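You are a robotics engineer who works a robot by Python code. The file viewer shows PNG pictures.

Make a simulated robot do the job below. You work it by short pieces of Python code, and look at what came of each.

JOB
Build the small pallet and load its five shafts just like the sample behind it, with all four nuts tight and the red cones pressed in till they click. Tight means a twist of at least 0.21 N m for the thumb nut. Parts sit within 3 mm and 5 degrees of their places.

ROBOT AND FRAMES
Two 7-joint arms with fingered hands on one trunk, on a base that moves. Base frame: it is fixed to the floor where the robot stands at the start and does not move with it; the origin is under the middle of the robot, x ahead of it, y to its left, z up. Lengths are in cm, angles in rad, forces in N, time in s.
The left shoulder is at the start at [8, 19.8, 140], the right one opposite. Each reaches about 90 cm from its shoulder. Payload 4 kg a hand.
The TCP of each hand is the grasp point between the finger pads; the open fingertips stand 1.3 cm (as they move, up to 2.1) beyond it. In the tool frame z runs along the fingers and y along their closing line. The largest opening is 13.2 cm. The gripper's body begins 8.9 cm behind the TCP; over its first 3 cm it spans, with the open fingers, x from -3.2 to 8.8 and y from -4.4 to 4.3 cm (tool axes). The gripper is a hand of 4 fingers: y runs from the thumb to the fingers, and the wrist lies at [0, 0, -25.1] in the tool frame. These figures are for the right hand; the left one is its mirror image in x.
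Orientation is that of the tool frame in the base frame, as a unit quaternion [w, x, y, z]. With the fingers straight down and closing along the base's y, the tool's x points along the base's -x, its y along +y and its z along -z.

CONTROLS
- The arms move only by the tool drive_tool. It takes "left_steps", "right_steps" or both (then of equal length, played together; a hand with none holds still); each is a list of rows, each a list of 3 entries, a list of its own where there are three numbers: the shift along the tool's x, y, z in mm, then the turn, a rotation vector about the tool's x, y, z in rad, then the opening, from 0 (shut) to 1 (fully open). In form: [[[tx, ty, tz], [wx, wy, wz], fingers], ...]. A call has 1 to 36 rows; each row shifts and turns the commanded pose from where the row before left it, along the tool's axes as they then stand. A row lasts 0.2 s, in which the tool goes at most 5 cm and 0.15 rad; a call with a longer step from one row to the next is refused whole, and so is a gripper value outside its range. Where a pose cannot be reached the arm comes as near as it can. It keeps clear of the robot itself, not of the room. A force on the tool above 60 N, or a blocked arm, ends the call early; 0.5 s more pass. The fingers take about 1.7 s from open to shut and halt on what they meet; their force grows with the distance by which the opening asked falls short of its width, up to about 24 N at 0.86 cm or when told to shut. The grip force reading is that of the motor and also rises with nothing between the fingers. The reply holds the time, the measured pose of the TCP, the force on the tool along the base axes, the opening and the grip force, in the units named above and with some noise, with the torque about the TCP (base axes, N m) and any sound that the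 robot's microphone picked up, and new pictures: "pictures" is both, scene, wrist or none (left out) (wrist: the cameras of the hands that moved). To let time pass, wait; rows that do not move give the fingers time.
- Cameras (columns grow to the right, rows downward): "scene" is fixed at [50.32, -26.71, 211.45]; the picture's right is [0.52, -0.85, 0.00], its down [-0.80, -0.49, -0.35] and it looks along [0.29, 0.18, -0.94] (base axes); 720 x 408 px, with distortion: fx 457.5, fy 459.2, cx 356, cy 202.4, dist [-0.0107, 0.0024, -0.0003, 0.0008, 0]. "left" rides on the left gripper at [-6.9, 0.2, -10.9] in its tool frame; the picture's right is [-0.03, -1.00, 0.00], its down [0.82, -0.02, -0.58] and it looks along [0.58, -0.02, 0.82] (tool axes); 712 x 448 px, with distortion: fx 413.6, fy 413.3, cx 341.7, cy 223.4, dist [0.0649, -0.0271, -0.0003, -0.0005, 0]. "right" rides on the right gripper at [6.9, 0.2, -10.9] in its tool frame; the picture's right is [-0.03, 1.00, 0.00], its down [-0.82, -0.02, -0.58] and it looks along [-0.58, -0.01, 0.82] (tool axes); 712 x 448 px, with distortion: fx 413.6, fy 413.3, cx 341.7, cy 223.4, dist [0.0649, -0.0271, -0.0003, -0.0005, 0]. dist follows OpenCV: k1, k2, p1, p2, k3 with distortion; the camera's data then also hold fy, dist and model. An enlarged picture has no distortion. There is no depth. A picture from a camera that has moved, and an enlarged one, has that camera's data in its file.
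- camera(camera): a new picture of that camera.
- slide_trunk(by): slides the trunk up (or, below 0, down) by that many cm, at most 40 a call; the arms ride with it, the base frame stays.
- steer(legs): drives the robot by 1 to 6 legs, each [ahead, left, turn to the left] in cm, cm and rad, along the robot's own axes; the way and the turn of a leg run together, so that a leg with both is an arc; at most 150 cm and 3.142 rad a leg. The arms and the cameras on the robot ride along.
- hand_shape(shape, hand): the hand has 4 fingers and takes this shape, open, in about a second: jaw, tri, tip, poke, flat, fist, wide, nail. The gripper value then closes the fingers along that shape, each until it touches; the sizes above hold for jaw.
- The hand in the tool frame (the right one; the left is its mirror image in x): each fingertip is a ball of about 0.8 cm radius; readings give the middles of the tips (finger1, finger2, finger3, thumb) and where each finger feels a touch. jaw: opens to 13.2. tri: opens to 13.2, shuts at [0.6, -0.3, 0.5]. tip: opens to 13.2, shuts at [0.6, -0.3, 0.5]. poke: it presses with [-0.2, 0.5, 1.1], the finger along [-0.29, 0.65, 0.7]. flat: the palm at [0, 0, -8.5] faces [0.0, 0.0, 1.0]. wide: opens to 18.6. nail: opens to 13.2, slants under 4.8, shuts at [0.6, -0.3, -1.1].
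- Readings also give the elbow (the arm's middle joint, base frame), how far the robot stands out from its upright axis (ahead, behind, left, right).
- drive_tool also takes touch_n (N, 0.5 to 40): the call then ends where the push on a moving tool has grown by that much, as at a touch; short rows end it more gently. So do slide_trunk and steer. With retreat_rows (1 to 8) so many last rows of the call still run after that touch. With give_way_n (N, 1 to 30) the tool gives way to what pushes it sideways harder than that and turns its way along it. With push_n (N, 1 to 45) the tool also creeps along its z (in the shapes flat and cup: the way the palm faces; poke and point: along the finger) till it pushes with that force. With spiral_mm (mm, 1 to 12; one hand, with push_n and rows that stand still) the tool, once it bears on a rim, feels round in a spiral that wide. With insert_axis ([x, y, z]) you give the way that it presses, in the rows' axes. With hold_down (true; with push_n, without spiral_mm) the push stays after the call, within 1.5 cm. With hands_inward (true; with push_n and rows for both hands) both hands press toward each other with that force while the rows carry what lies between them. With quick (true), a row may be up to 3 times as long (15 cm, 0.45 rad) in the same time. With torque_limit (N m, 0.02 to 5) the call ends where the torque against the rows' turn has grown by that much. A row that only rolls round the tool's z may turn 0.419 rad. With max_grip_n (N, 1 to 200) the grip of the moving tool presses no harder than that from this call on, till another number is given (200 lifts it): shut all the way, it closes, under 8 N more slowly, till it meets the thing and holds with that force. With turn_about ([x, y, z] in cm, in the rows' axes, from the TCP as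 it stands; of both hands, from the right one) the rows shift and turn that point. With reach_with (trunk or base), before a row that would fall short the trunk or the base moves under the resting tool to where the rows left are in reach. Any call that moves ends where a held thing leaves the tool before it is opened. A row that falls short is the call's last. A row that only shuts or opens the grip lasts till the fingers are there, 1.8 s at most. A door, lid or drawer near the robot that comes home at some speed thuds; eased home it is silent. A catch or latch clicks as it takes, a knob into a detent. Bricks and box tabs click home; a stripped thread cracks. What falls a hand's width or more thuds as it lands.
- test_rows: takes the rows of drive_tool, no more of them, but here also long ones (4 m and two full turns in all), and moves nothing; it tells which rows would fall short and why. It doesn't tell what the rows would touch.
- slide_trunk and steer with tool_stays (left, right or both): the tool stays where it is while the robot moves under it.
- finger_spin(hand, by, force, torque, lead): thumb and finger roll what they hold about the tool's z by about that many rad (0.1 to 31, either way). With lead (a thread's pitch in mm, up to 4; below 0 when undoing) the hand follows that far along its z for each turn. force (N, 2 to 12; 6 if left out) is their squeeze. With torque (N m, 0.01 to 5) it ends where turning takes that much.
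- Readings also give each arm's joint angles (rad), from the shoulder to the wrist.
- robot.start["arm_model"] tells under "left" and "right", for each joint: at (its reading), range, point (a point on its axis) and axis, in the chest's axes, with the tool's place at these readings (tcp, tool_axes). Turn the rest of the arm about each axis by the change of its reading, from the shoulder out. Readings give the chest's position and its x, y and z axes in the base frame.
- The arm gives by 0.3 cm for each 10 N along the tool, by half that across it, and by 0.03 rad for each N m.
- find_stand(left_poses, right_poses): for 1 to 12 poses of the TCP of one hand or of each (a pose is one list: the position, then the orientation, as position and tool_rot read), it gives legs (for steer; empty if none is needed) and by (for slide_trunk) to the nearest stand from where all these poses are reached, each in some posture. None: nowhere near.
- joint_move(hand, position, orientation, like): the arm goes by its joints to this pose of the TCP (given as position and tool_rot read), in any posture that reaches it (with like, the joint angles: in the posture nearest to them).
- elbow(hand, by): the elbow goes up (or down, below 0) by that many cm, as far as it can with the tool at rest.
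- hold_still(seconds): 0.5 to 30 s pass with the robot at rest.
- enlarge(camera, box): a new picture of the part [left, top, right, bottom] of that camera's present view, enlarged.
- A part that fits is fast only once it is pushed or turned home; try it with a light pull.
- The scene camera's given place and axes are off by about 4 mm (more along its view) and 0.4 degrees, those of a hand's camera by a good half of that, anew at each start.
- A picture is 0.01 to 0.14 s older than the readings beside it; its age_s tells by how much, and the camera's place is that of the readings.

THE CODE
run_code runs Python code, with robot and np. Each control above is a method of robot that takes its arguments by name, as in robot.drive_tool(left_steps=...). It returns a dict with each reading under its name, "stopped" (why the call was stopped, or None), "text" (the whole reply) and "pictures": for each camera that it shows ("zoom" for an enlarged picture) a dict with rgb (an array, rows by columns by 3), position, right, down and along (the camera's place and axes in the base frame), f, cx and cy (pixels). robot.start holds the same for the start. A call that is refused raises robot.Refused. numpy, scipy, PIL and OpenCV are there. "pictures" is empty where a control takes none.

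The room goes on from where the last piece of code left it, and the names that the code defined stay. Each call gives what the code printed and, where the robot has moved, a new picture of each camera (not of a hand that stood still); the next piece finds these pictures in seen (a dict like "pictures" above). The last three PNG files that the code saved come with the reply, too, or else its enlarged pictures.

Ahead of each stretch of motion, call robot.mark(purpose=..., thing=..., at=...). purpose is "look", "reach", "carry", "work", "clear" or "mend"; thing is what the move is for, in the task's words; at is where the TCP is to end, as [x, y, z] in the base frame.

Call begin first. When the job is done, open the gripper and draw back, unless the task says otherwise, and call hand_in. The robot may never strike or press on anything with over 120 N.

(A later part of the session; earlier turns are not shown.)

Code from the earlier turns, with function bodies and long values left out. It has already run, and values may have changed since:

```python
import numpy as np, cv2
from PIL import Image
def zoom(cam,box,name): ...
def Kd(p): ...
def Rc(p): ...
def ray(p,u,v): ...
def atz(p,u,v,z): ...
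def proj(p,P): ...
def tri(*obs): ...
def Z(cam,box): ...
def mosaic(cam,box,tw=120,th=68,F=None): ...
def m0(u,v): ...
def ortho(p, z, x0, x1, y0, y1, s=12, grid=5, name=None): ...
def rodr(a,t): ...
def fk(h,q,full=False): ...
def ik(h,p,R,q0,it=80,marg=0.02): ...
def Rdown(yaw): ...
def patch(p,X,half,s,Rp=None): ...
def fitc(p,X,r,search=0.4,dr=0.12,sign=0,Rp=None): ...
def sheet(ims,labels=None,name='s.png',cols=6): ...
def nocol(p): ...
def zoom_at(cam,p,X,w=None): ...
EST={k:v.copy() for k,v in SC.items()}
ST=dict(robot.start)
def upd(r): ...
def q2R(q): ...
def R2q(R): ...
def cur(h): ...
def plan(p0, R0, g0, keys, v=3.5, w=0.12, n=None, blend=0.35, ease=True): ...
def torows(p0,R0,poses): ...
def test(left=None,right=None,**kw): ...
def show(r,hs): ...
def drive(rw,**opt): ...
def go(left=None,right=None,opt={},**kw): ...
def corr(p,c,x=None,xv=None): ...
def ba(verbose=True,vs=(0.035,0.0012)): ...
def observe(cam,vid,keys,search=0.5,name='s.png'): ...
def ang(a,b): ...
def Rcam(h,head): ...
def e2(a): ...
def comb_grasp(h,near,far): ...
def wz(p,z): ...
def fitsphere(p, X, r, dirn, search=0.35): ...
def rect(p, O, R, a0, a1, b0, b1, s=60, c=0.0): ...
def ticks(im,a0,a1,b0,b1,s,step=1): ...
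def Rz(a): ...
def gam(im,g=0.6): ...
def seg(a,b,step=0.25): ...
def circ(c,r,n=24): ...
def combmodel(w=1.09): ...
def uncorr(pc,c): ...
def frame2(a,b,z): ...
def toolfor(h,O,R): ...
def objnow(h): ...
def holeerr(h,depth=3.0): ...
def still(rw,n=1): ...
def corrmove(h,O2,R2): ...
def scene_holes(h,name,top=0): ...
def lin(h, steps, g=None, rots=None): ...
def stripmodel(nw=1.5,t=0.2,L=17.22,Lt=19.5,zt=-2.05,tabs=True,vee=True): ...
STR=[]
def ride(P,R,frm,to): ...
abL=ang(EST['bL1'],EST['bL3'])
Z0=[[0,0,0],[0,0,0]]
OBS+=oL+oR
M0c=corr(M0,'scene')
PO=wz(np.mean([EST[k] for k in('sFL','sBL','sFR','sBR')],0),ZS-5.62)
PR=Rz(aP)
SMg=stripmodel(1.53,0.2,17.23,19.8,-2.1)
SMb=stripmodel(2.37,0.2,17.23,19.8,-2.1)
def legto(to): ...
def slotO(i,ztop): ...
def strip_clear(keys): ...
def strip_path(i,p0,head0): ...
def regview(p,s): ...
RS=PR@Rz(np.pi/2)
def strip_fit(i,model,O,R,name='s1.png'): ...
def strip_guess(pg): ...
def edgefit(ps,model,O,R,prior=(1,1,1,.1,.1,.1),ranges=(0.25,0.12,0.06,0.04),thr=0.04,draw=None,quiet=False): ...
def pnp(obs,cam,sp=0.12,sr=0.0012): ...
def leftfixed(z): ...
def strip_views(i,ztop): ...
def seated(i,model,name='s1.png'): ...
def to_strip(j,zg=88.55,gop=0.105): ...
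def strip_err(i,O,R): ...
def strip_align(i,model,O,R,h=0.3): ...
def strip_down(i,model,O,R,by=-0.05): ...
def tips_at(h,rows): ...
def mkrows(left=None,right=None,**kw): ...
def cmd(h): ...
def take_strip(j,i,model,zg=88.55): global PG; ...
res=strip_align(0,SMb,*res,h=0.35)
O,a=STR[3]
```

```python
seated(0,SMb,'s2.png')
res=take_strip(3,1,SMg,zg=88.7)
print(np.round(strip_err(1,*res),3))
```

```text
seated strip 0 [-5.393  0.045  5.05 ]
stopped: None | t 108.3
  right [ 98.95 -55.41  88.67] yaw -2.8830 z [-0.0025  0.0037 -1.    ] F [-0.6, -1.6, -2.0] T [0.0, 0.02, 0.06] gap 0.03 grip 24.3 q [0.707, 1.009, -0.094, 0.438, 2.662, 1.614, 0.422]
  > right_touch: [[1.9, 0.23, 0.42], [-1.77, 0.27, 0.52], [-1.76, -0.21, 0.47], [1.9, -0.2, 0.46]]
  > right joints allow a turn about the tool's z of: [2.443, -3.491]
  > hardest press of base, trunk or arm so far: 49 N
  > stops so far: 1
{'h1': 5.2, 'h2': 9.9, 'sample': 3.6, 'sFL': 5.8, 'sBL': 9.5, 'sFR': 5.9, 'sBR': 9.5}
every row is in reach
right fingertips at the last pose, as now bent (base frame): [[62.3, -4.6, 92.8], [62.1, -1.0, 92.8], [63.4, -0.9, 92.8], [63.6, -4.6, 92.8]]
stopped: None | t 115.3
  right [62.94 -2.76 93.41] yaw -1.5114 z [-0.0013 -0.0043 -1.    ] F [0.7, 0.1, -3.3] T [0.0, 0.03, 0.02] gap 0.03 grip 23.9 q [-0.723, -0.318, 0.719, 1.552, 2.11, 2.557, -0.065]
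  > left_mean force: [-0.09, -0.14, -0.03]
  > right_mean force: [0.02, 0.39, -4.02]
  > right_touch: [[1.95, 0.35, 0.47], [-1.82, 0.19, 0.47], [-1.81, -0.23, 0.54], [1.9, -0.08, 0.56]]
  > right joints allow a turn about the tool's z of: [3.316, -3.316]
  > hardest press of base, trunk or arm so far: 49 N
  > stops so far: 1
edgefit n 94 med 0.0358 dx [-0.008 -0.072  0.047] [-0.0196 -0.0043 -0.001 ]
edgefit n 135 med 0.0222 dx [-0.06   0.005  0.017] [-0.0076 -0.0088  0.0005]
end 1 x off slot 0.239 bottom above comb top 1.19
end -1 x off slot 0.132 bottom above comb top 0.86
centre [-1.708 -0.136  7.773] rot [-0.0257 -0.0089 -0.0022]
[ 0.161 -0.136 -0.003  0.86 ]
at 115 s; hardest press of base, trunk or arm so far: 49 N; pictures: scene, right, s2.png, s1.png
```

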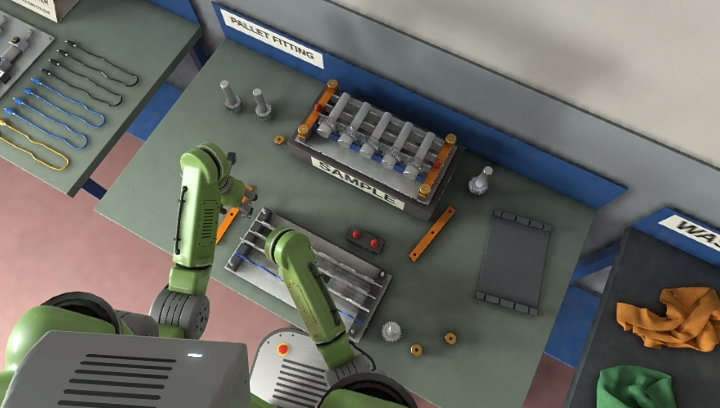

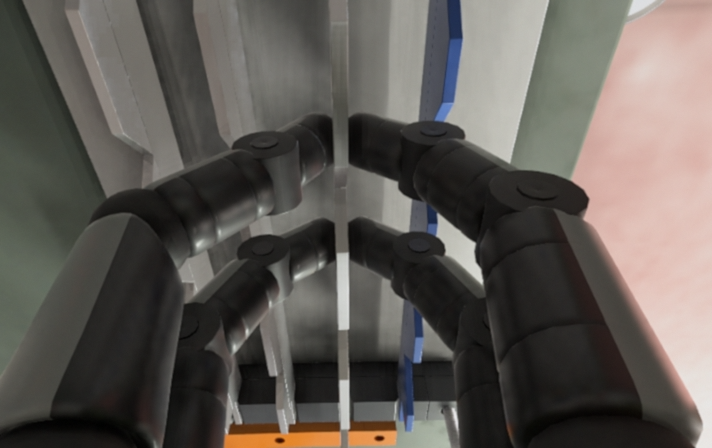

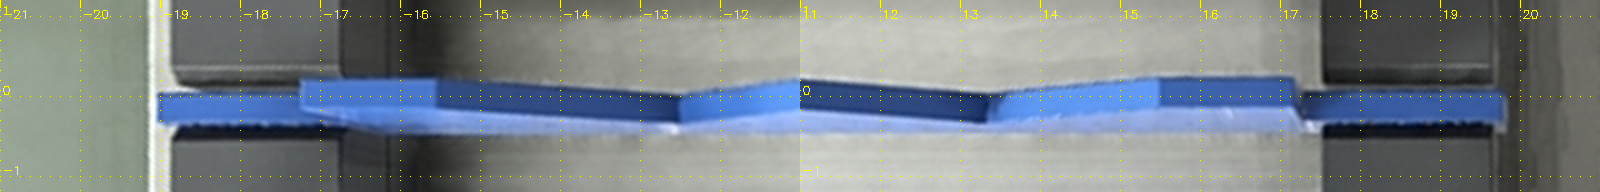

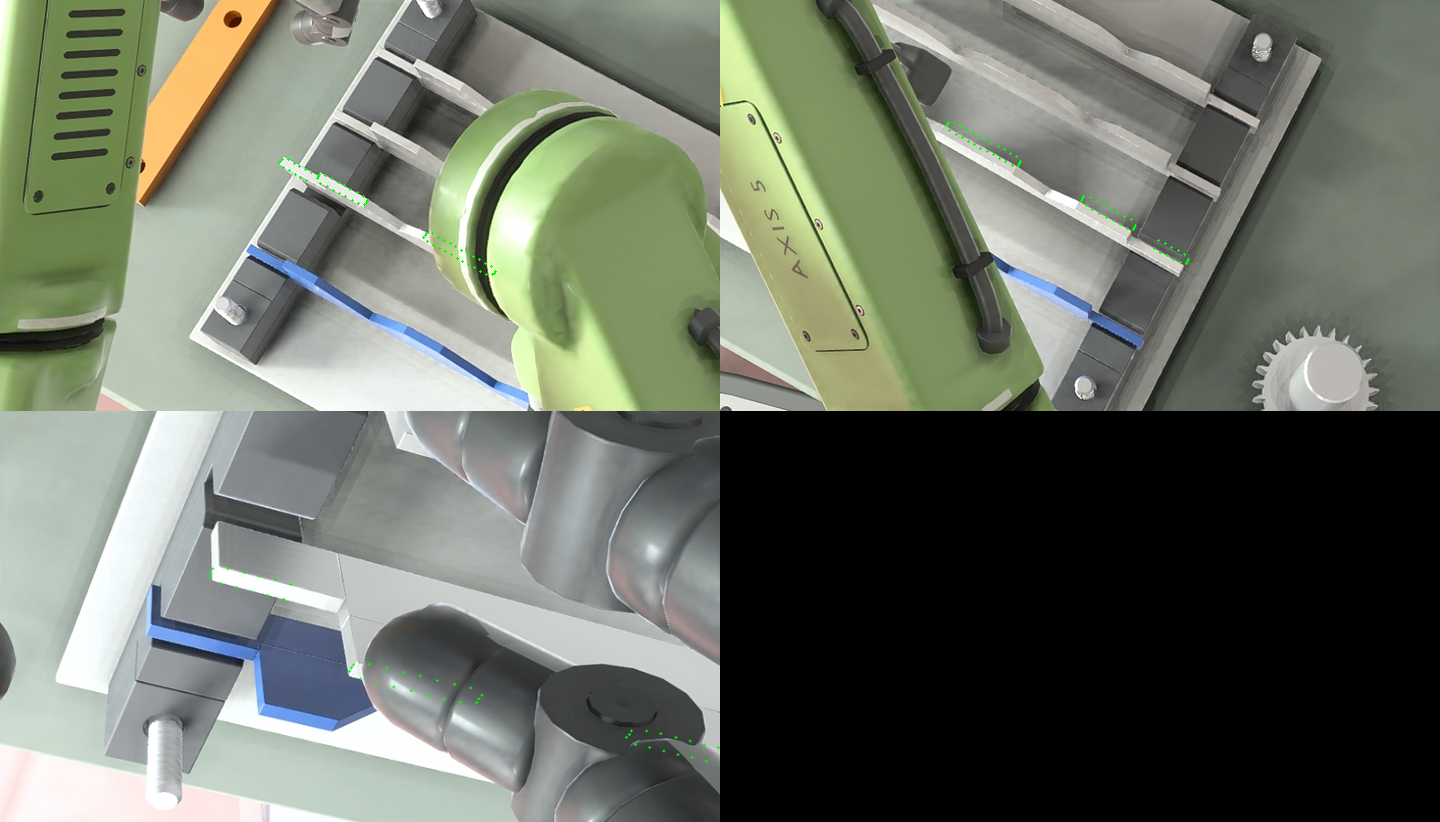

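```python
O,R=res
res=strip_fit(1,SMg,O+PR@[-0.2,0,-0.05],Rz(-0.0095)@RS); print(np.round(strip_err(1,*res),3))
```

```text
edgefit n 105 med 0.0168 dx [ 0.063 -0.021  0.03 ] [-0.0178 -0.0025 -0.004 ]
edgefit n 145 med 0.0198 dx [-0.021  0.013  0.087] [-0.0022 -0.0026  0.0003]
end 1 x off slot 0.231 bottom above comb top 1.19
end -1 x off slot -0.289 bottom above comb top 0.99
centre [-1.901 -0.095  7.84 ] rot [-0.0201 -0.0051 -0.0132]
[-0.048 -0.095 -0.014  0.995]
at 115 s; hardest press of base, trunk or arm so far: 49 N; pictures: s1.png
```

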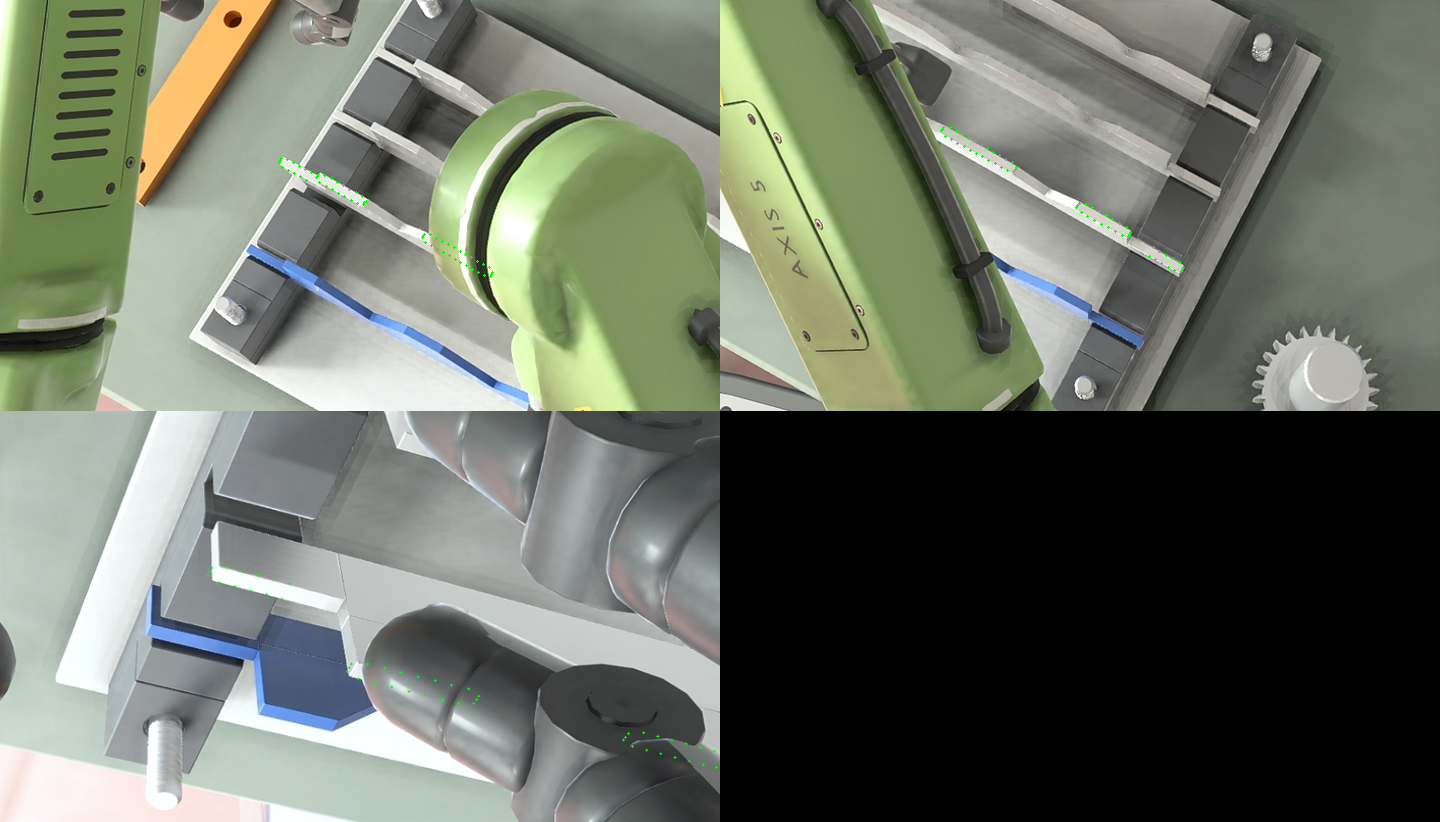

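```python
O,R=res; d=PR@[-0.02,0.07,-0.65]
drive(still(lin('right',[d/2,d/2],rots=[[0,0,0.0105]])))
res=strip_fit(1,SMg,O+d+PR@[0.06,0,0],Rz(0.014)@R); print(np.round(strip_err(1,*res),3))
```

```text
stopped: None | t 116.0
  right [62.8  -2.73 92.75] yaw -1.4986 z [-0.0026 -0.0058 -1.    ] F [0.3, -0.5, -3.3] T [0.0, 0.01, 0.03] gap 0.03 grip 23.6 q [-0.723, -0.304, 0.693, 1.548, 2.135, 2.529, -0.056]
  > right_touch: [[1.8, 0.29, 0.48], [-1.76, 0.27, 0.48], [-1.77, -0.24, 0.5], [1.94, -0.21, 0.52]]
  > right joints allow a turn about the tool's z of: [3.316, -3.142]
  > hardest press of base, trunk or arm so far: 49 N
  > stops so far: 1
edgefit n 110 med 0.013 dx [-0.064  0.043 -0.025] [-0.0084  0.0031  0.0009]
edgefit n 151 med 0.0113 dx [-0.005  0.008  0.067] [-0.0025  0.003  -0.0003]
end 1 x off slot -0.009 bottom above comb top 0.47
end -1 x off slot 0.008 bottom above comb top 0.50
centre [-1.913 -0.094  7.231] rot [-0.0309  0.0009  0.0013]
[-0.03  -0.094  0.     0.466]
at 116 s; hardest press of base, trunk or arm so far: 49 N; pictures: scene, right, s1.png
```

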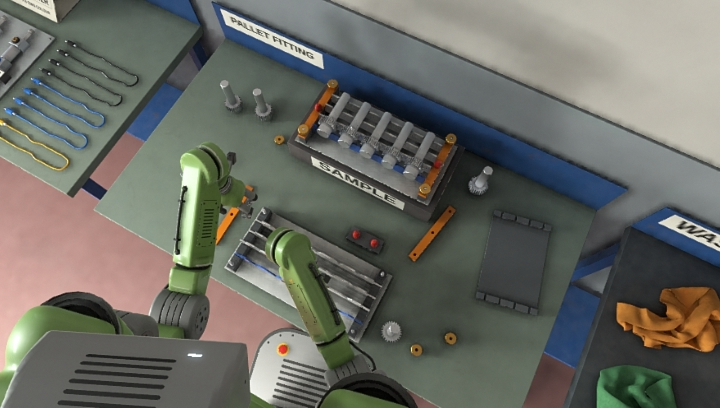

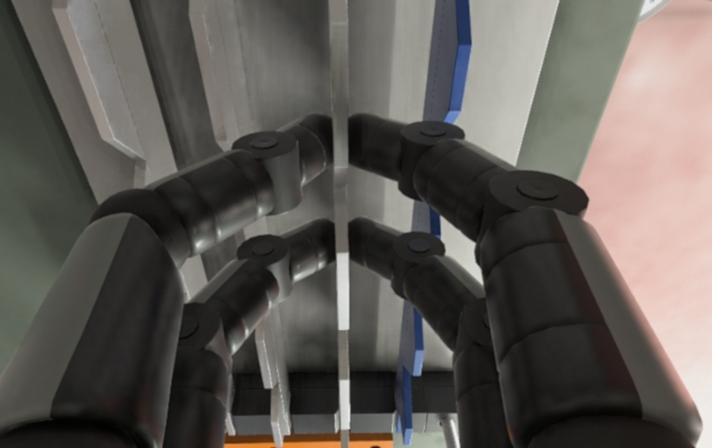

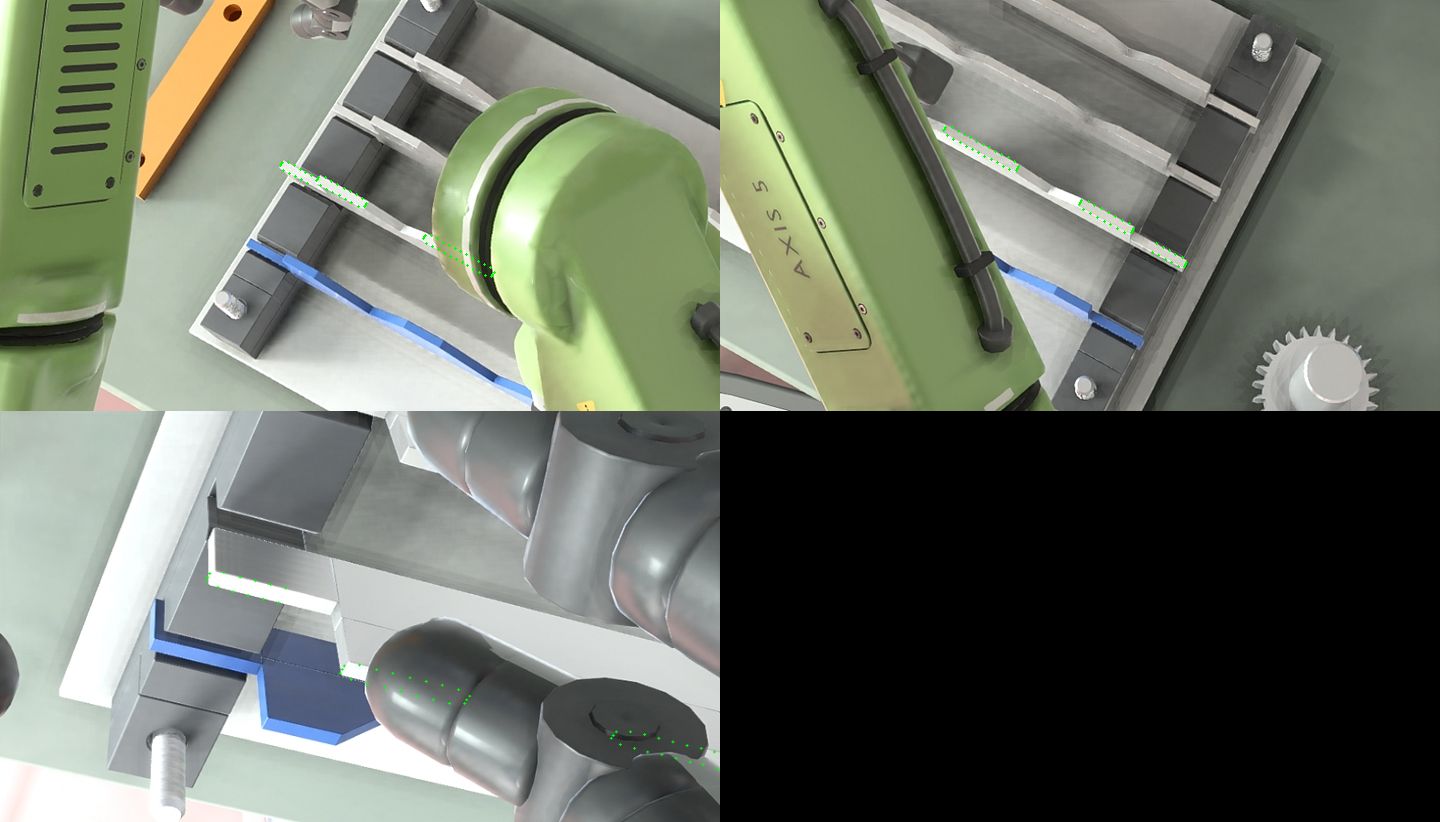

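```python
PZ=cur('right')[0][2]
e=strip_down(1,SMg,*res,by=-0.02)
```

```text
stopped: stopped in row 12 (right hand): the force on the tool changed by as much as was asked; the commanded pose now lies on the row's line, as far along as the tool got | t 119.0
  right [62.88 -2.63 90.44] yaw -1.4986 z [-0.0026 -0.0058 -1.    ] F [-0.4, 0.7, -3.7] T [-0.02, -0.02, 0.01] gap 0.03 grip 24.0 q [-0.724, -0.271, 0.606, 1.552, 2.213, 2.424, 0.024]
  > right_touch: [[1.82, 0.32, 0.45], [-1.78, 0.22, 0.42], [-1.82, -0.14, 0.36], [1.93, -0.11, 0.47]]
  > right joints allow a turn about the tool's z of: [2.967, -3.142]
  > hardest press of base, trunk or arm so far: 49 N
  > stops so far: 1
  > stopped in row 12 (right hand): the force on the tool changed by as much as was asked; the commanded pose now lies on the row's line, as far along as the tool got
edgefit n 114 med 0.0123 dx [0.053 0.002 0.013] [-0.0197 -0.0005  0.0007]
edgefit n 163 med 0.0136 dx [-0.02   0.017  0.146] [-0.0051  0.0022 -0.0002]
end 1 x off slot 0.035 bottom above comb top -1.70
end -1 x off slot 0.019 bottom above comb top -1.64
centre [-1.862  0.032  5.079] rot [-0.0248  0.0018  0.0004]
seated strip 1 [-1.858  0.032  5.05 ]
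at 119 s; hardest press of base, trunk or arm so far: 49 N; pictures: scene, right, s2.png, s1.png
```

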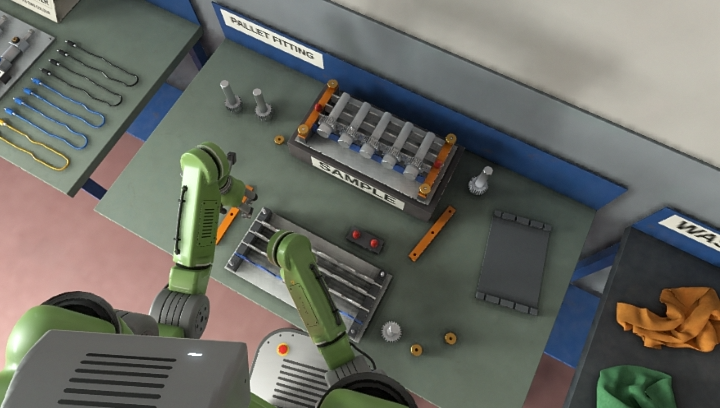

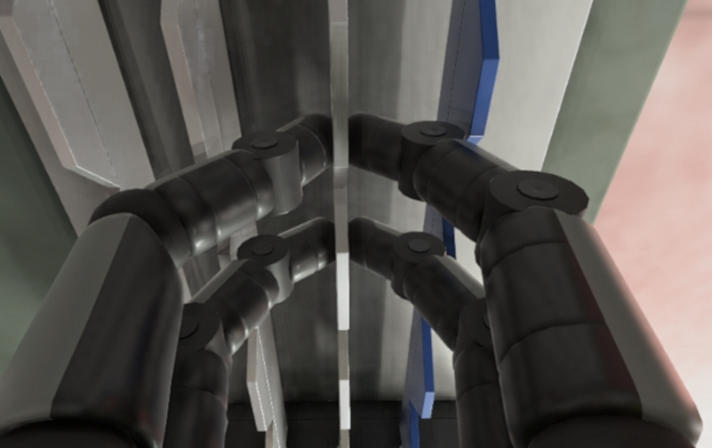

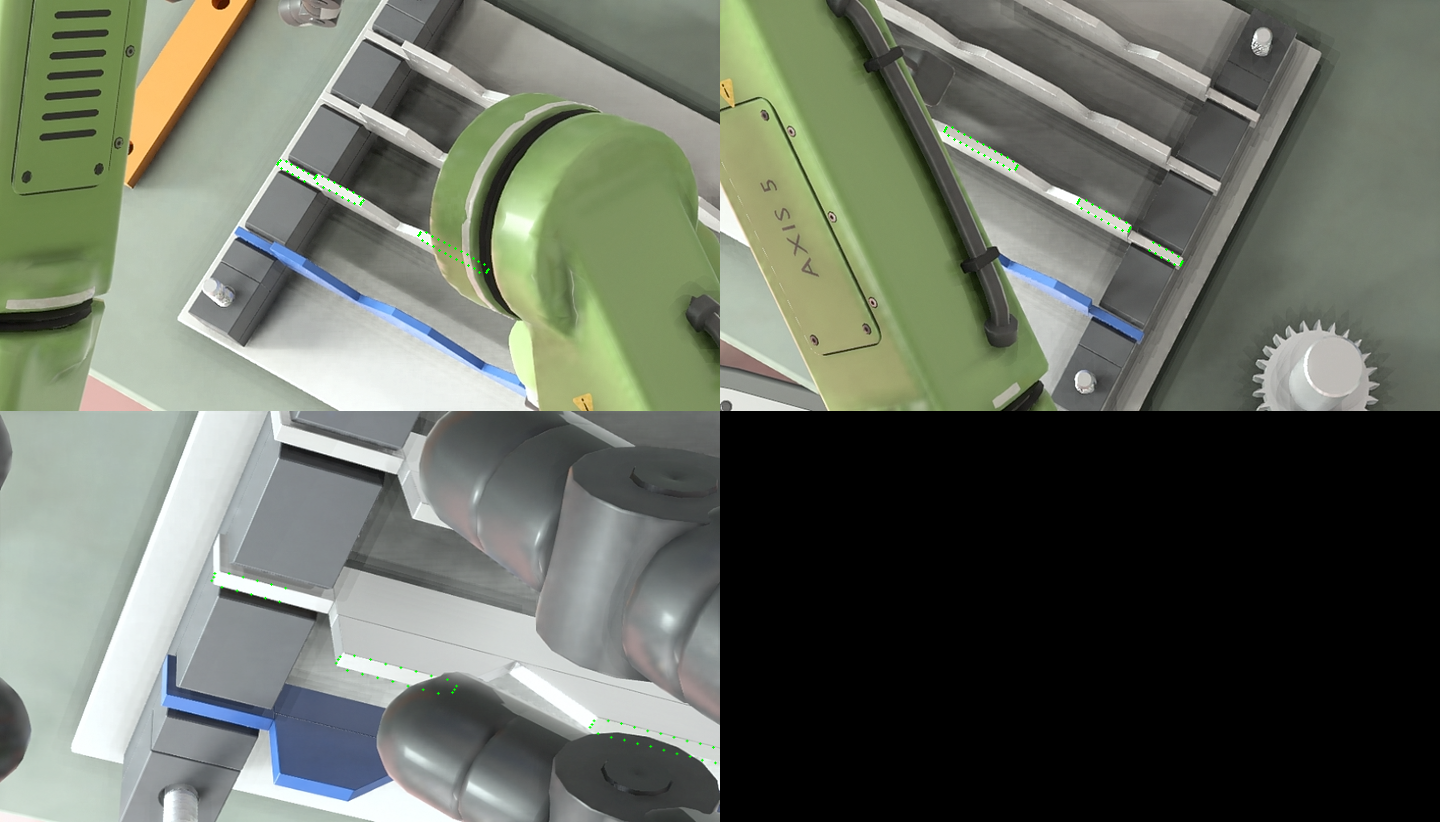

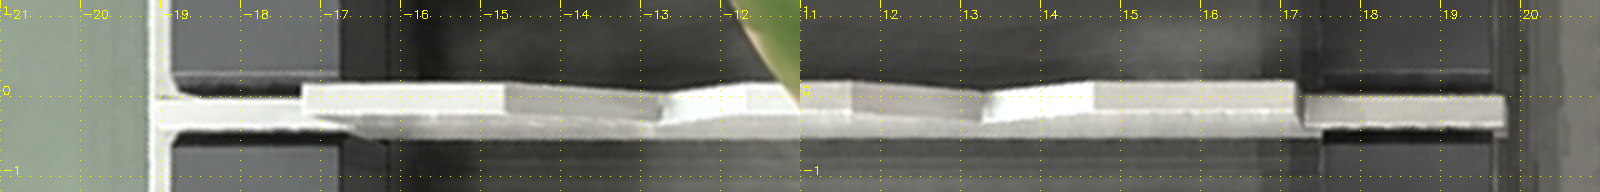

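```python
ZT=PO[2]-1.2
print(ZT,[ (k,EST[k].round(2)) for k in('bR1','bR2','bR3','bL2','n1')])
im=ticks(gam(rect(M0c,[92,-25,ZT],Rz(-np.pi/2),-8,8,-11,13,45),0.7),-8,8,-11,13,45)
abR=ang(EST['bR1'],EST['bR3']); print(abR)
im2=ticks(gam(rect(M0c,EST['bR2'],Rz(abR),-11,11,-2,2,70),0.8),-11,11,-2,2,70)
im3=ticks(gam(rect(M0c,EST['bL2'],Rz(abL),-11,11,-2,2,70),0.8),-11,11,-2,2,70)
Image.fromarray(im).save('s1.png'); Image.fromarray(np.vstack([im2,im3])).save('s2.png')
z=Z('right',[130,90,550,354]); Image.fromarray(gam(z['rgb'],0.6)).save('s3.png')
```

```text
85.15056589208092 [('bR1', array([ 84.41, -25.12,  86.16])), ('bR2', array([ 92.61, -26.33,  86.16])), ('bR3', array([100.81, -27.54,  86.16])), ('bL2', array([66.96, 25.42, 86.16])), ('n1', array([ 62.53, -37.84,  86.77]))]
-0.14632643766269546
at 119 s; hardest press of base, trunk or arm so far: 49 N; pictures: s1.png, s2.png, s3.png
```

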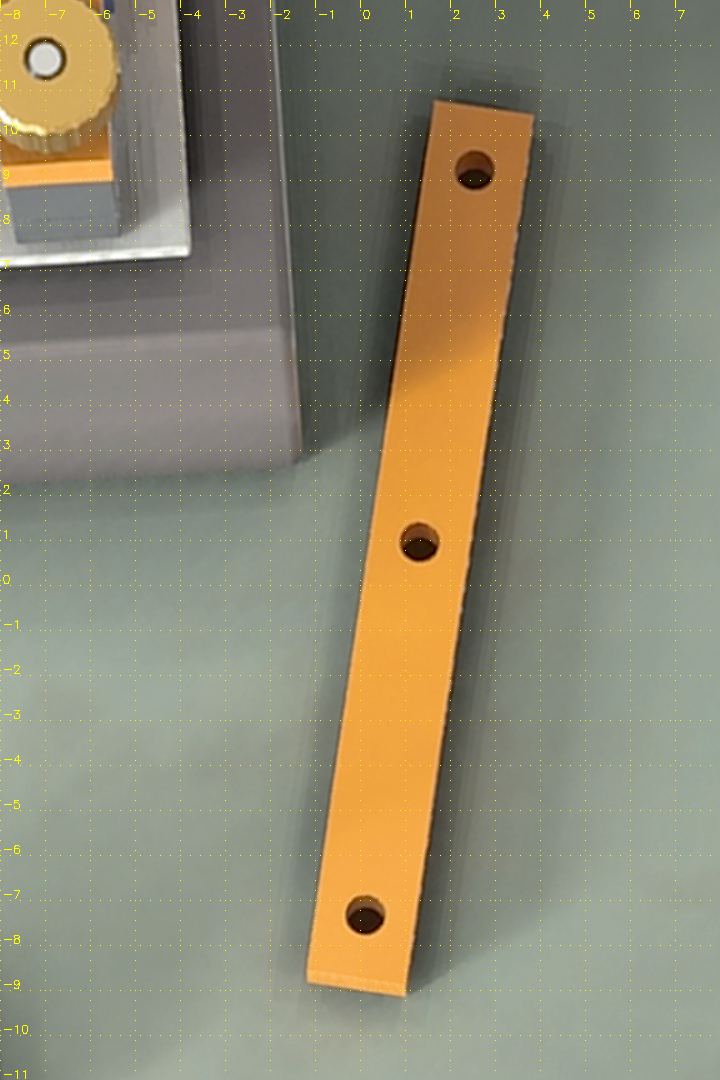

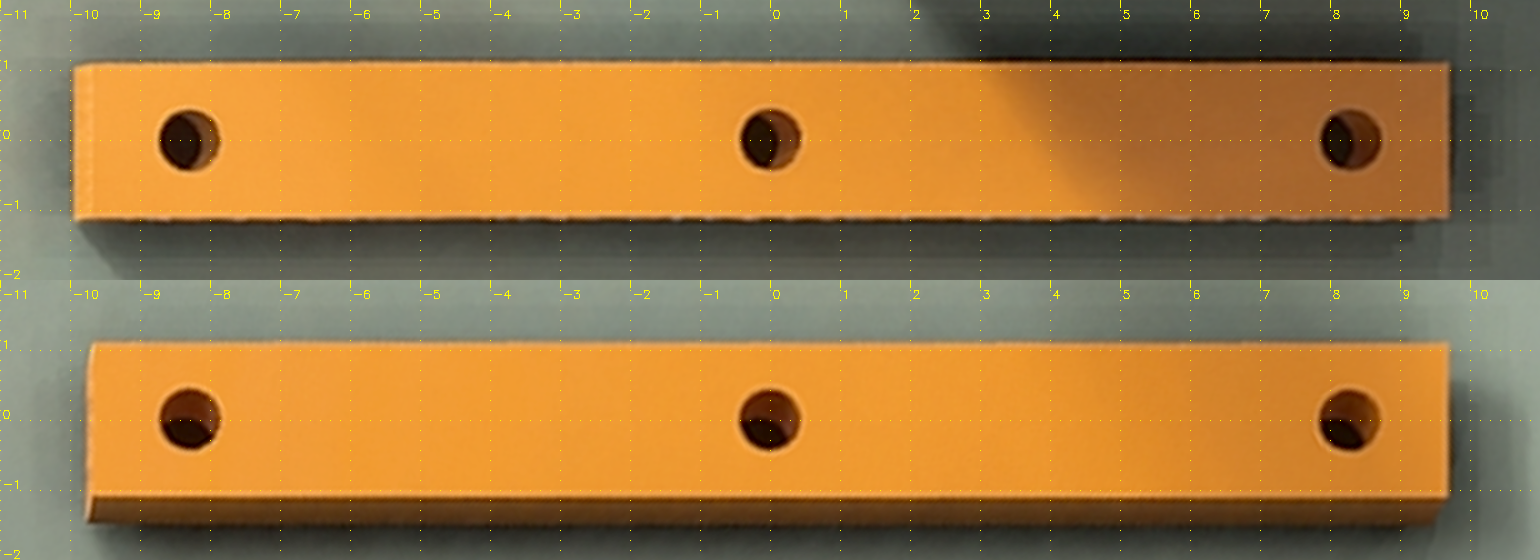

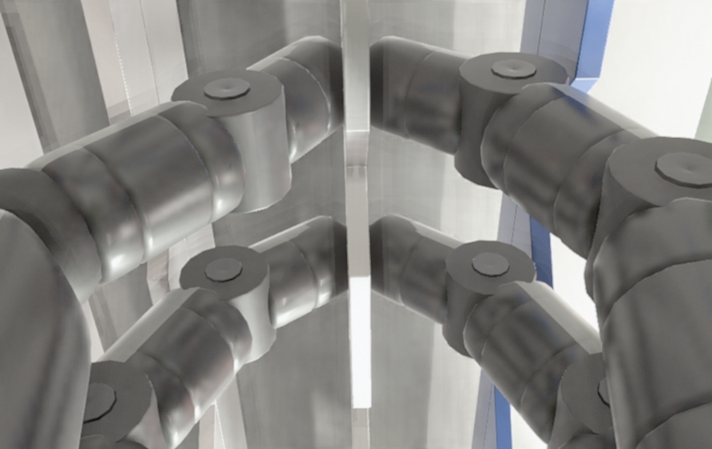

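```python
abL=ang(EST['bL1'],EST['bL3'])
gL=EST['bL2']-1.8*e2(abL); gR=EST['bR2']-2.0*e2(abR); hR=abR+0.08+np.pi
p,_=cmd('right')
robot.mark(purpose="clear",thing="the seated strip",at=[float(x) for x in wz(p,95)])
r=drive({'right_steps':[Z0+[0.055]]})
kl=[([66,23,99],Rcam('left',1.8),0.29),(wz(gL,95),Rcam('left',abL+np.pi),0.27),(wz(gL,91.5),None,None)]
kr=[(wz(p,95.3),None,None),([78,-18,97],Rcam('right',3.9),0.27),(wz(gR,97),Rcam('right',hR),None),(wz(gR,94),None,None)]
test(kl,kr,w=0.14)
```

```text
stopped: None | t 120.2
  right [62.87 -2.6  90.39] yaw -1.4986 z [-0.0041 -0.0044 -1.    ] F [0.5, -0.3, 0.1] T [0.04, -0.01, 0.01] gap 0.84 grip 0.0 q [-0.724, -0.269, 0.6, 1.552, 2.218, 2.419, 0.028]
  > left_mean force: [-0.11, 0.07, 0.08]
  > right_mean force: [0.22, -0.15, -0.04]
  > right_touch: [-, [-2.25, 3.4, -0.57], [-1.82, -3.48, -0.74], -]
  > right joints allow a turn about the tool's z of: [2.967, -3.142]
  > hardest press of base, trunk or arm so far: 49 N
  > stops so far: 1
24 rows: every row is in reach
left fingertips at the last pose, as now bent (base frame): [[63.5, 22.5, 90.9], [67.1, 22.7, 90.9], [66.8, 28.2, 90.9], [63.2, 28.0, 90.9]]
right fingertips at the last pose, as now bent (base frame): [[89.0, -24.8, 93.5], [92.5, -25.2, 93.6], [92.4, -27.1, 93.6], [88.7, -26.9, 93.6]]
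at 120 s; hardest press of base, trunk or arm so far: 49 N; pictures: scene, right
```

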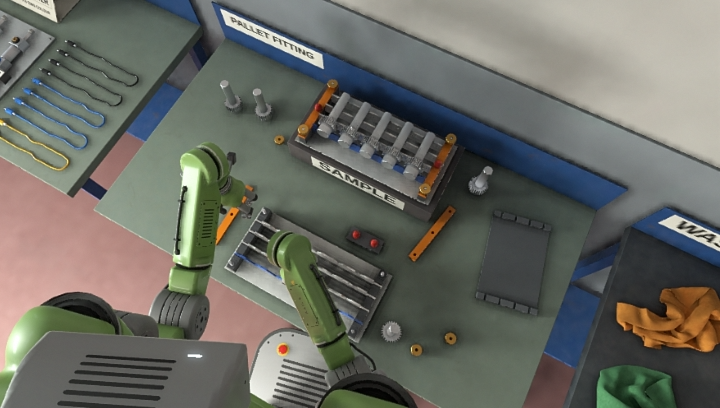

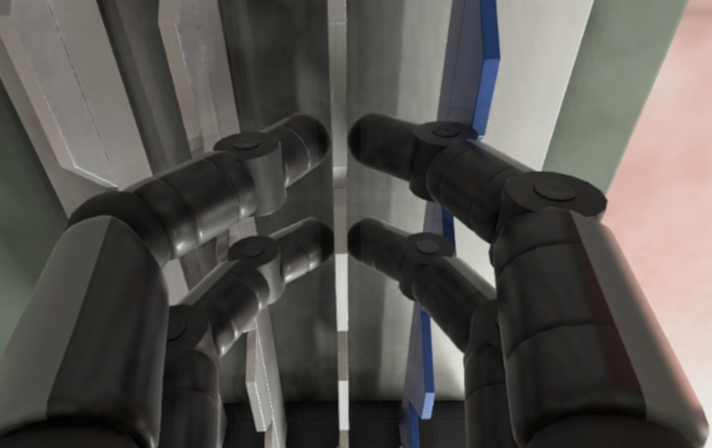

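```python
robot.mark(purpose="reach",thing="the two orange bars",at=[float(x) for x in wz(gR,86.5)])
r=drive(still(mkrows(kl,kr,w=0.14)))
for i,m in enumerate((SMb,SMg,SMg,SMg)): seated(i,m,f'q{i}.png')
```

```text
stopped: None | t 125.6
  left [65.35 25.35 91.41] yaw 0.0680 z [ 1.e-04 -4.e-03 -1.e+00] F [0.0, -0.6, 0.1] T [-0.01, 0.0, 0.01] gap 3.62 grip 0.1 q [0.253, -0.117, 0.499, 1.525, 2.19, 2.459, 0.133]
  right [ 90.68 -26.13  93.96] yaw 3.0756 z [-0.0039  0.0021 -1.    ] F [-0.5, -0.9, -0.2] T [-0.04, 0.02, 0.0] gap 3.61 grip 0.1 q [0.173, 0.304, 0.208, 1.417, 2.159, 2.503, 0.778]
  > left joints allow a turn about the tool's z of: [3.316, -2.967]
  > right joints allow a turn about the tool's z of: [2.269, -4.014]
  > hardest press of base, trunk or arm so far: 49 N
  > stops so far: 1
seated strip 0 [-5.375  0.043  5.05 ]
seated strip 1 [-1.774  0.036  5.05 ]
seated strip 2 [1.858 0.039 5.05 ]
seated strip 3 [ 5.354 -0.079  5.05 ]
at 126 s; hardest press of base, trunk or arm so far: 49 N; pictures: scene, right, left, q1.png, q2.png, q3.png
```

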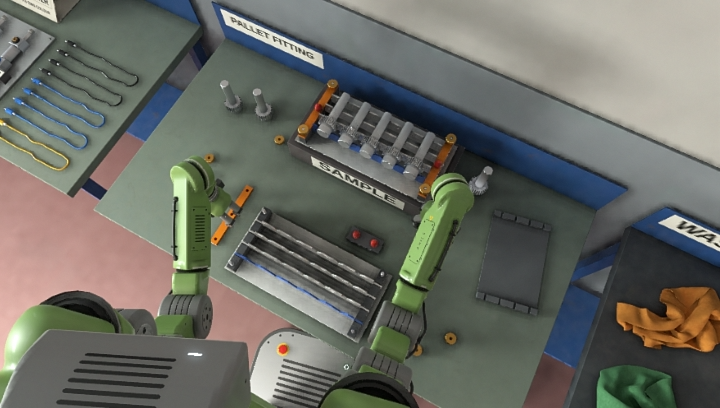

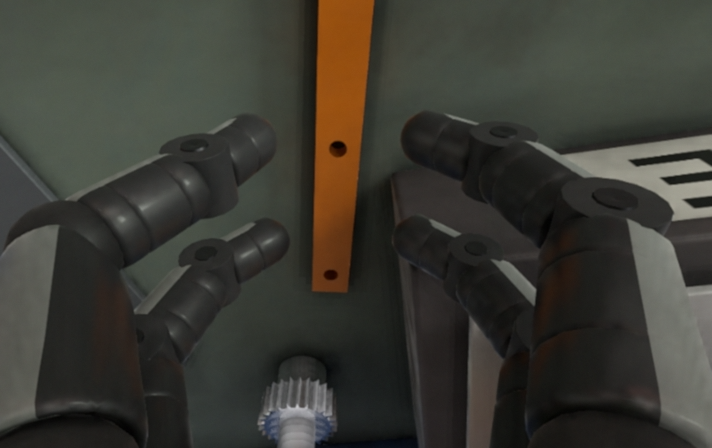

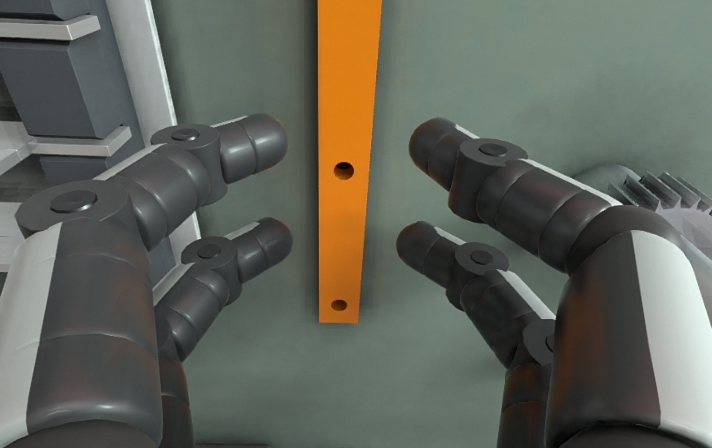

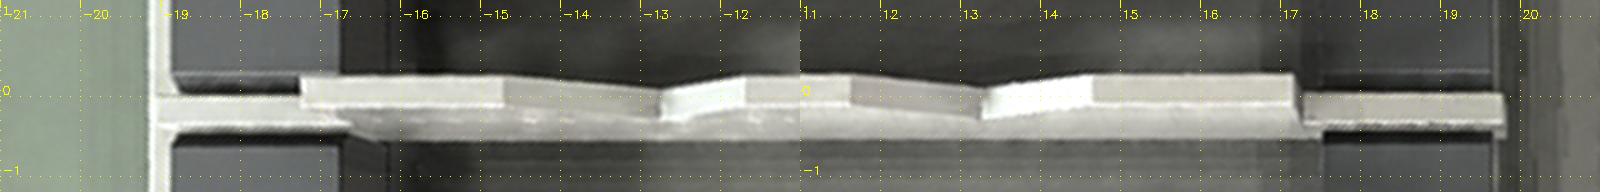

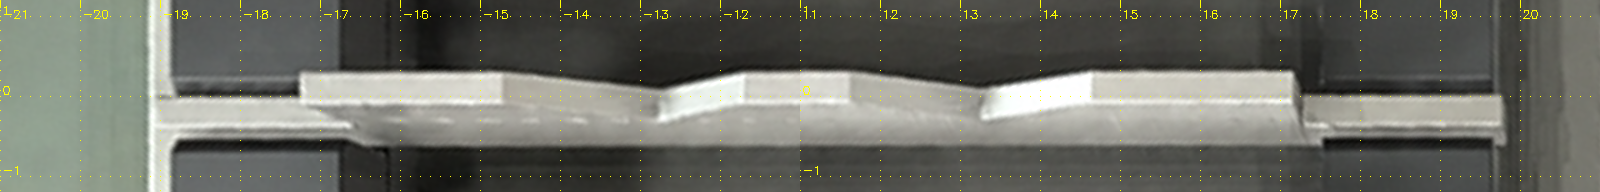

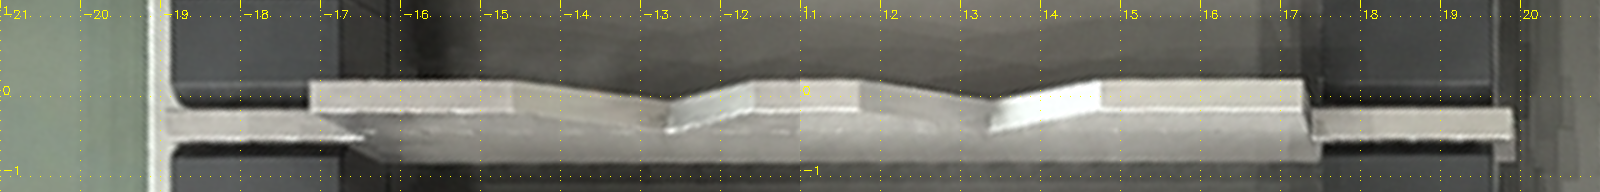

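```python
oL=observe('left','l9',['bL2','bL3'],search=0.3,name='s1.png')
oR=observe('right','r9',['bR2','bR3'],search=0.3,name='s2.png')
OBS+=oL+oR
rw=mkrows([(wz(gL-[0.08,0,0],86.5),None,None)],[(wz(gR,86.5),None,None)],v=0.6)
r=drive(rw,touch_n=3)
```

```text
bL2 [67.02 25.34 86.16] [ 0.06 -0.08  0.  ] 0.442
bL3 [75.3  25.87 86.16] [ 0.07 -0.1   0.  ] 0.444
bR2 [ 92.53 -26.32  86.16] [-0.08  0.01  0.  ] 0.44
bR3 [100.74 -27.54  86.16] [-0.07  0.    0.  ] 0.441
stopped: None | t 129.2
  left [65.12 25.34 86.44] yaw 0.0680 z [-0.0019 -0.0041 -1.    ] F [0.8, 0.1, 0.2] T [0.0, -0.03, 0.01] gap 3.62 grip 0.0 q [0.255, -0.08, 0.36, 1.499, 2.351, 2.225, 0.29]
  right [ 90.71 -26.07  86.43] yaw 3.0756 z [-0.0039  0.0021 -1.    ] F [-0.2, 0.4, 0.3] T [-0.03, 0.04, 0.0] gap 3.61 grip 0.1 q [0.173, 0.342, 0.049, 1.323, 2.41, 2.128, 1.03]
  > left joints allow a turn about the tool's z of: [3.316, -2.618]
  > right joints allow a turn about the tool's z of: [1.92, -4.014]
  > hardest press of base, trunk or arm so far: 49 N
  > stops so far: 1
at 129 s; hardest press of base, trunk or arm so far: 49 N; pictures: scene, right, left, s1.png, s2.png
```

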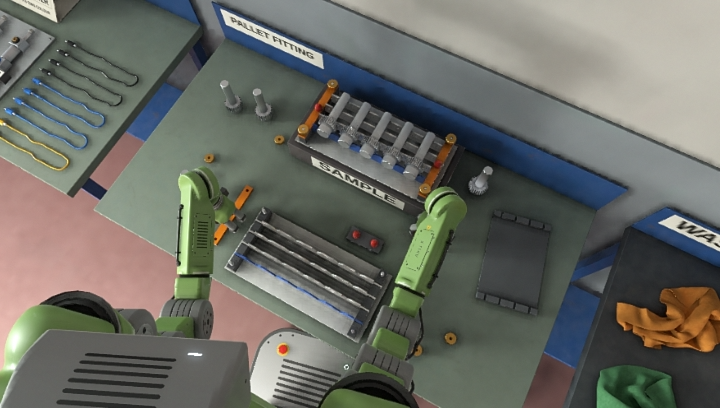

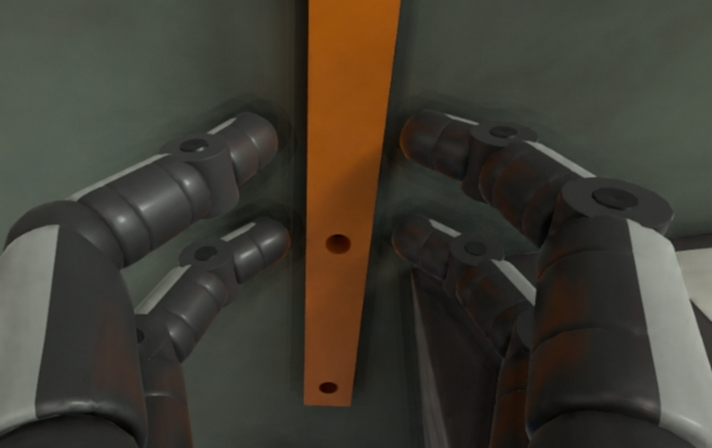

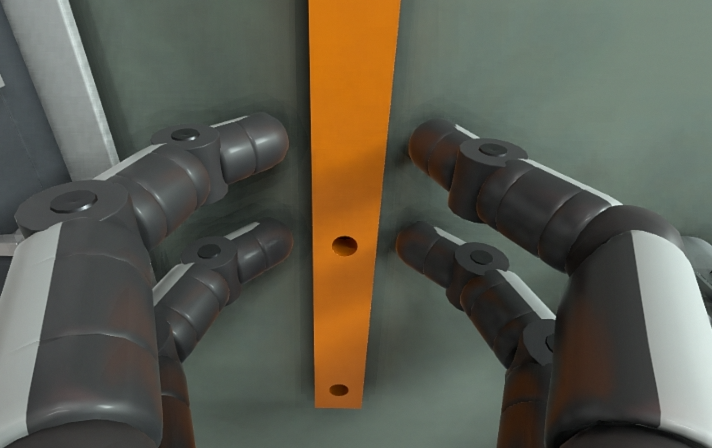

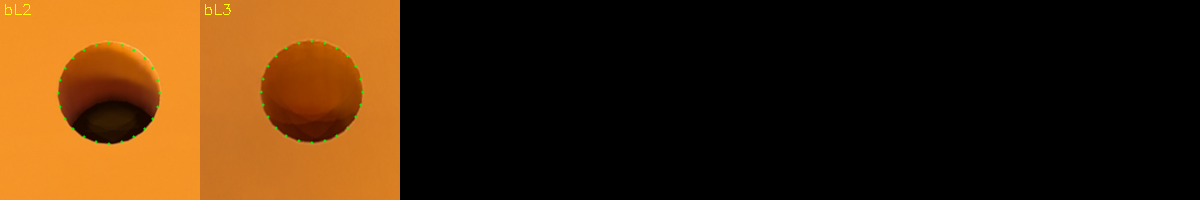

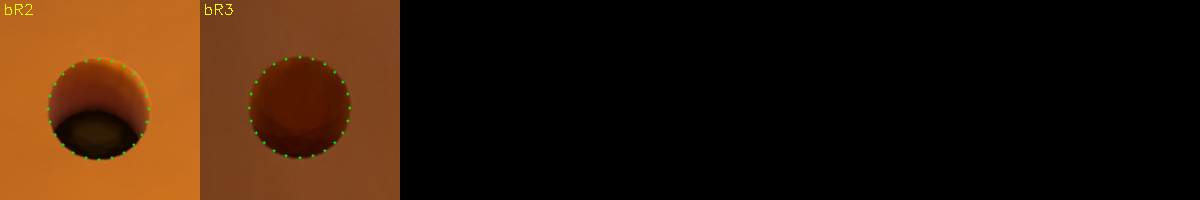

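```python
oL=observe('left','l10',['bL2','bL3'],search=0.3,name='s1.png')
oR=observe('right','r10',['bR2','bR3'],search=0.3,name='s2.png')
OBS+=oL+oR
rw={**lin('left',[[0,0,-0.1]]*6),**lin('right',[[0,0,-0.1]]*6)}
r=drive(rw,touch_n=2.5); print(ST['left_fingertips'],ST['right_fingertips'])
```

```text
bL2 [66.91 25.37 86.16] [-0.06 -0.05  0.  ] 0.438
bL3 [75.1  25.9  86.16] [-0.12 -0.08  0.  ] 0.44
bR2 [ 92.66 -26.47  86.16] [ 0.05 -0.14  0.  ] 0.445
bR3 [100.9  -27.69  86.16] [ 0.09 -0.15  0.  ] 0.444
stopped: stopped in row 3 (right hand): the force on the tool changed by as much as was asked; the commanded pose now lies on the row's line, as far along as the tool got | t 130.4
  left [65.04 25.22 86.52] yaw 0.0640 z [-0.0039 -0.0041 -1.    ] F [-0.5, -0.3, -0.8] T [0.01, -0.03, -0.04] gap 3.66 grip 0.1 q [0.253, -0.079, 0.358, 1.497, 2.351, 2.225, 0.291]
  right [ 90.72 -26.04  86.42] yaw 3.0756 z [-4.e-03  1.e-04 -1.e+00] F [0.3, 0.7, 0.1] T [0.03, -0.02, 0.02] gap 3.65 grip 0.0 q [0.173, 0.342, 0.051, 1.323, 2.41, 2.128, 1.031]
  > left joints allow a turn about the tool's z of: [3.316, -2.618]
  > right joints allow a turn about the tool's z of: [1.92, -4.014]
  > hardest press of base, trunk or arm so far: 49 N
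  > stops so far: 1
  > stopped in row 3 (right hand): the force on the tool changed by as much as was asked; the commanded pose now lies on the row's line, as far along as the tool got
[[-1.78, 2.49, 0.55], [1.79, 2.63, 0.5], [1.78, -2.56, 0.55], [-1.85, -2.66, 0.52]] [[1.8, 2.63, 0.5], [-1.77, 2.53, 0.49], [-1.79, -2.67, 0.5], [1.92, -2.57, 0.49]]
at 130 s; hardest press of base, trunk or arm so far: 49 N; pictures: scene, s1.png, s2.png
```

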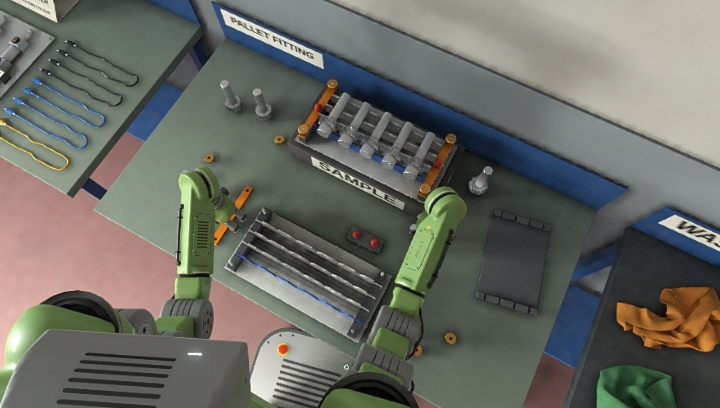

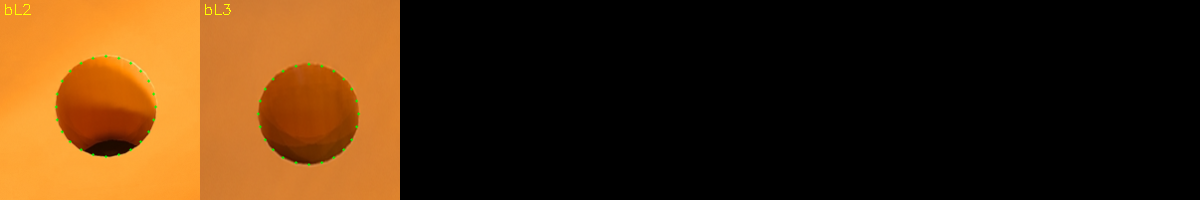

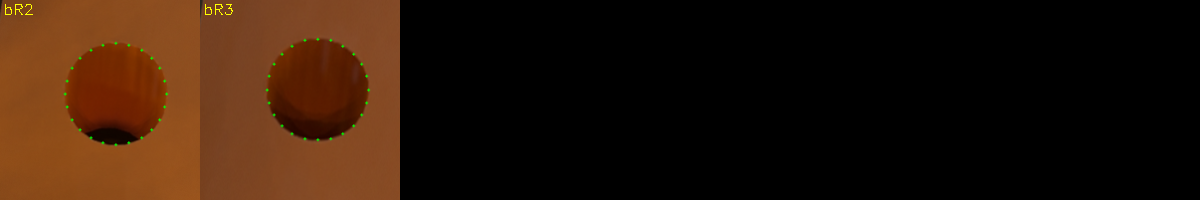

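```python
r=drive({'left_steps':[[[0,0,1.2],[0,0,0],0.27],Z0+[0.0]],'right_steps':[[[0,0,0.7],[0,0,0],0.27],Z0+[0.0]]})
print(ST['left_fingertips'],ST['right_fingertips'])
```

```text
stopped: None | t 132.1
  left [65.29 25.15 86.47] yaw 0.0640 z [-0.0059 -0.0022 -1.    ] F [0.2, 1.4, 0.9] T [-0.01, 0.06, 0.0] gap 1.86 grip 24.1 q [0.25, -0.077, 0.356, 1.496, 2.353, 2.22, 0.297]
  right [ 90.57 -26.06  86.36] yaw 3.0756 z [-0.0039  0.0021 -1.    ] F [-0.3, 0.8, 1.3] T [0.05, -0.04, 0.04] gap 1.8 grip 24.4 q [0.171, 0.342, 0.049, 1.323, 2.416, 2.122, 1.035]
  > left_touch: [[-1.83, 1.21, 0.6], [1.8, 1.07, 0.43], [1.8, -1.05, 0.35], [-1.87, -0.98, 0.44]]
  > right_touch: [[1.85, 1.36, 0.37], [-1.83, 0.95, 0.45], [-1.85, -1.15, 0.46], [1.89, -0.96, 0.44]]
  > left joints allow a turn about the tool's z of: [3.316, -2.618]
  > right joints allow a turn about the tool's z of: [1.92, -4.014]
  > hardest press of base, trunk or arm so far: 49 N
  > stops so far: 1
[[-1.79, 1.7, 0.41], [1.79, 1.56, 0.39], [1.79, -1.48, 0.5], [-1.81, -1.47, 0.35]] [[1.75, 1.83, 0.34], [-1.81, 1.44, 0.34], [-1.72, -1.59, 0.41], [1.93, -1.43, 0.36]]
at 132 s; hardest press of base, trunk or arm so far: 49 N; pictures: scene, right, left
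```

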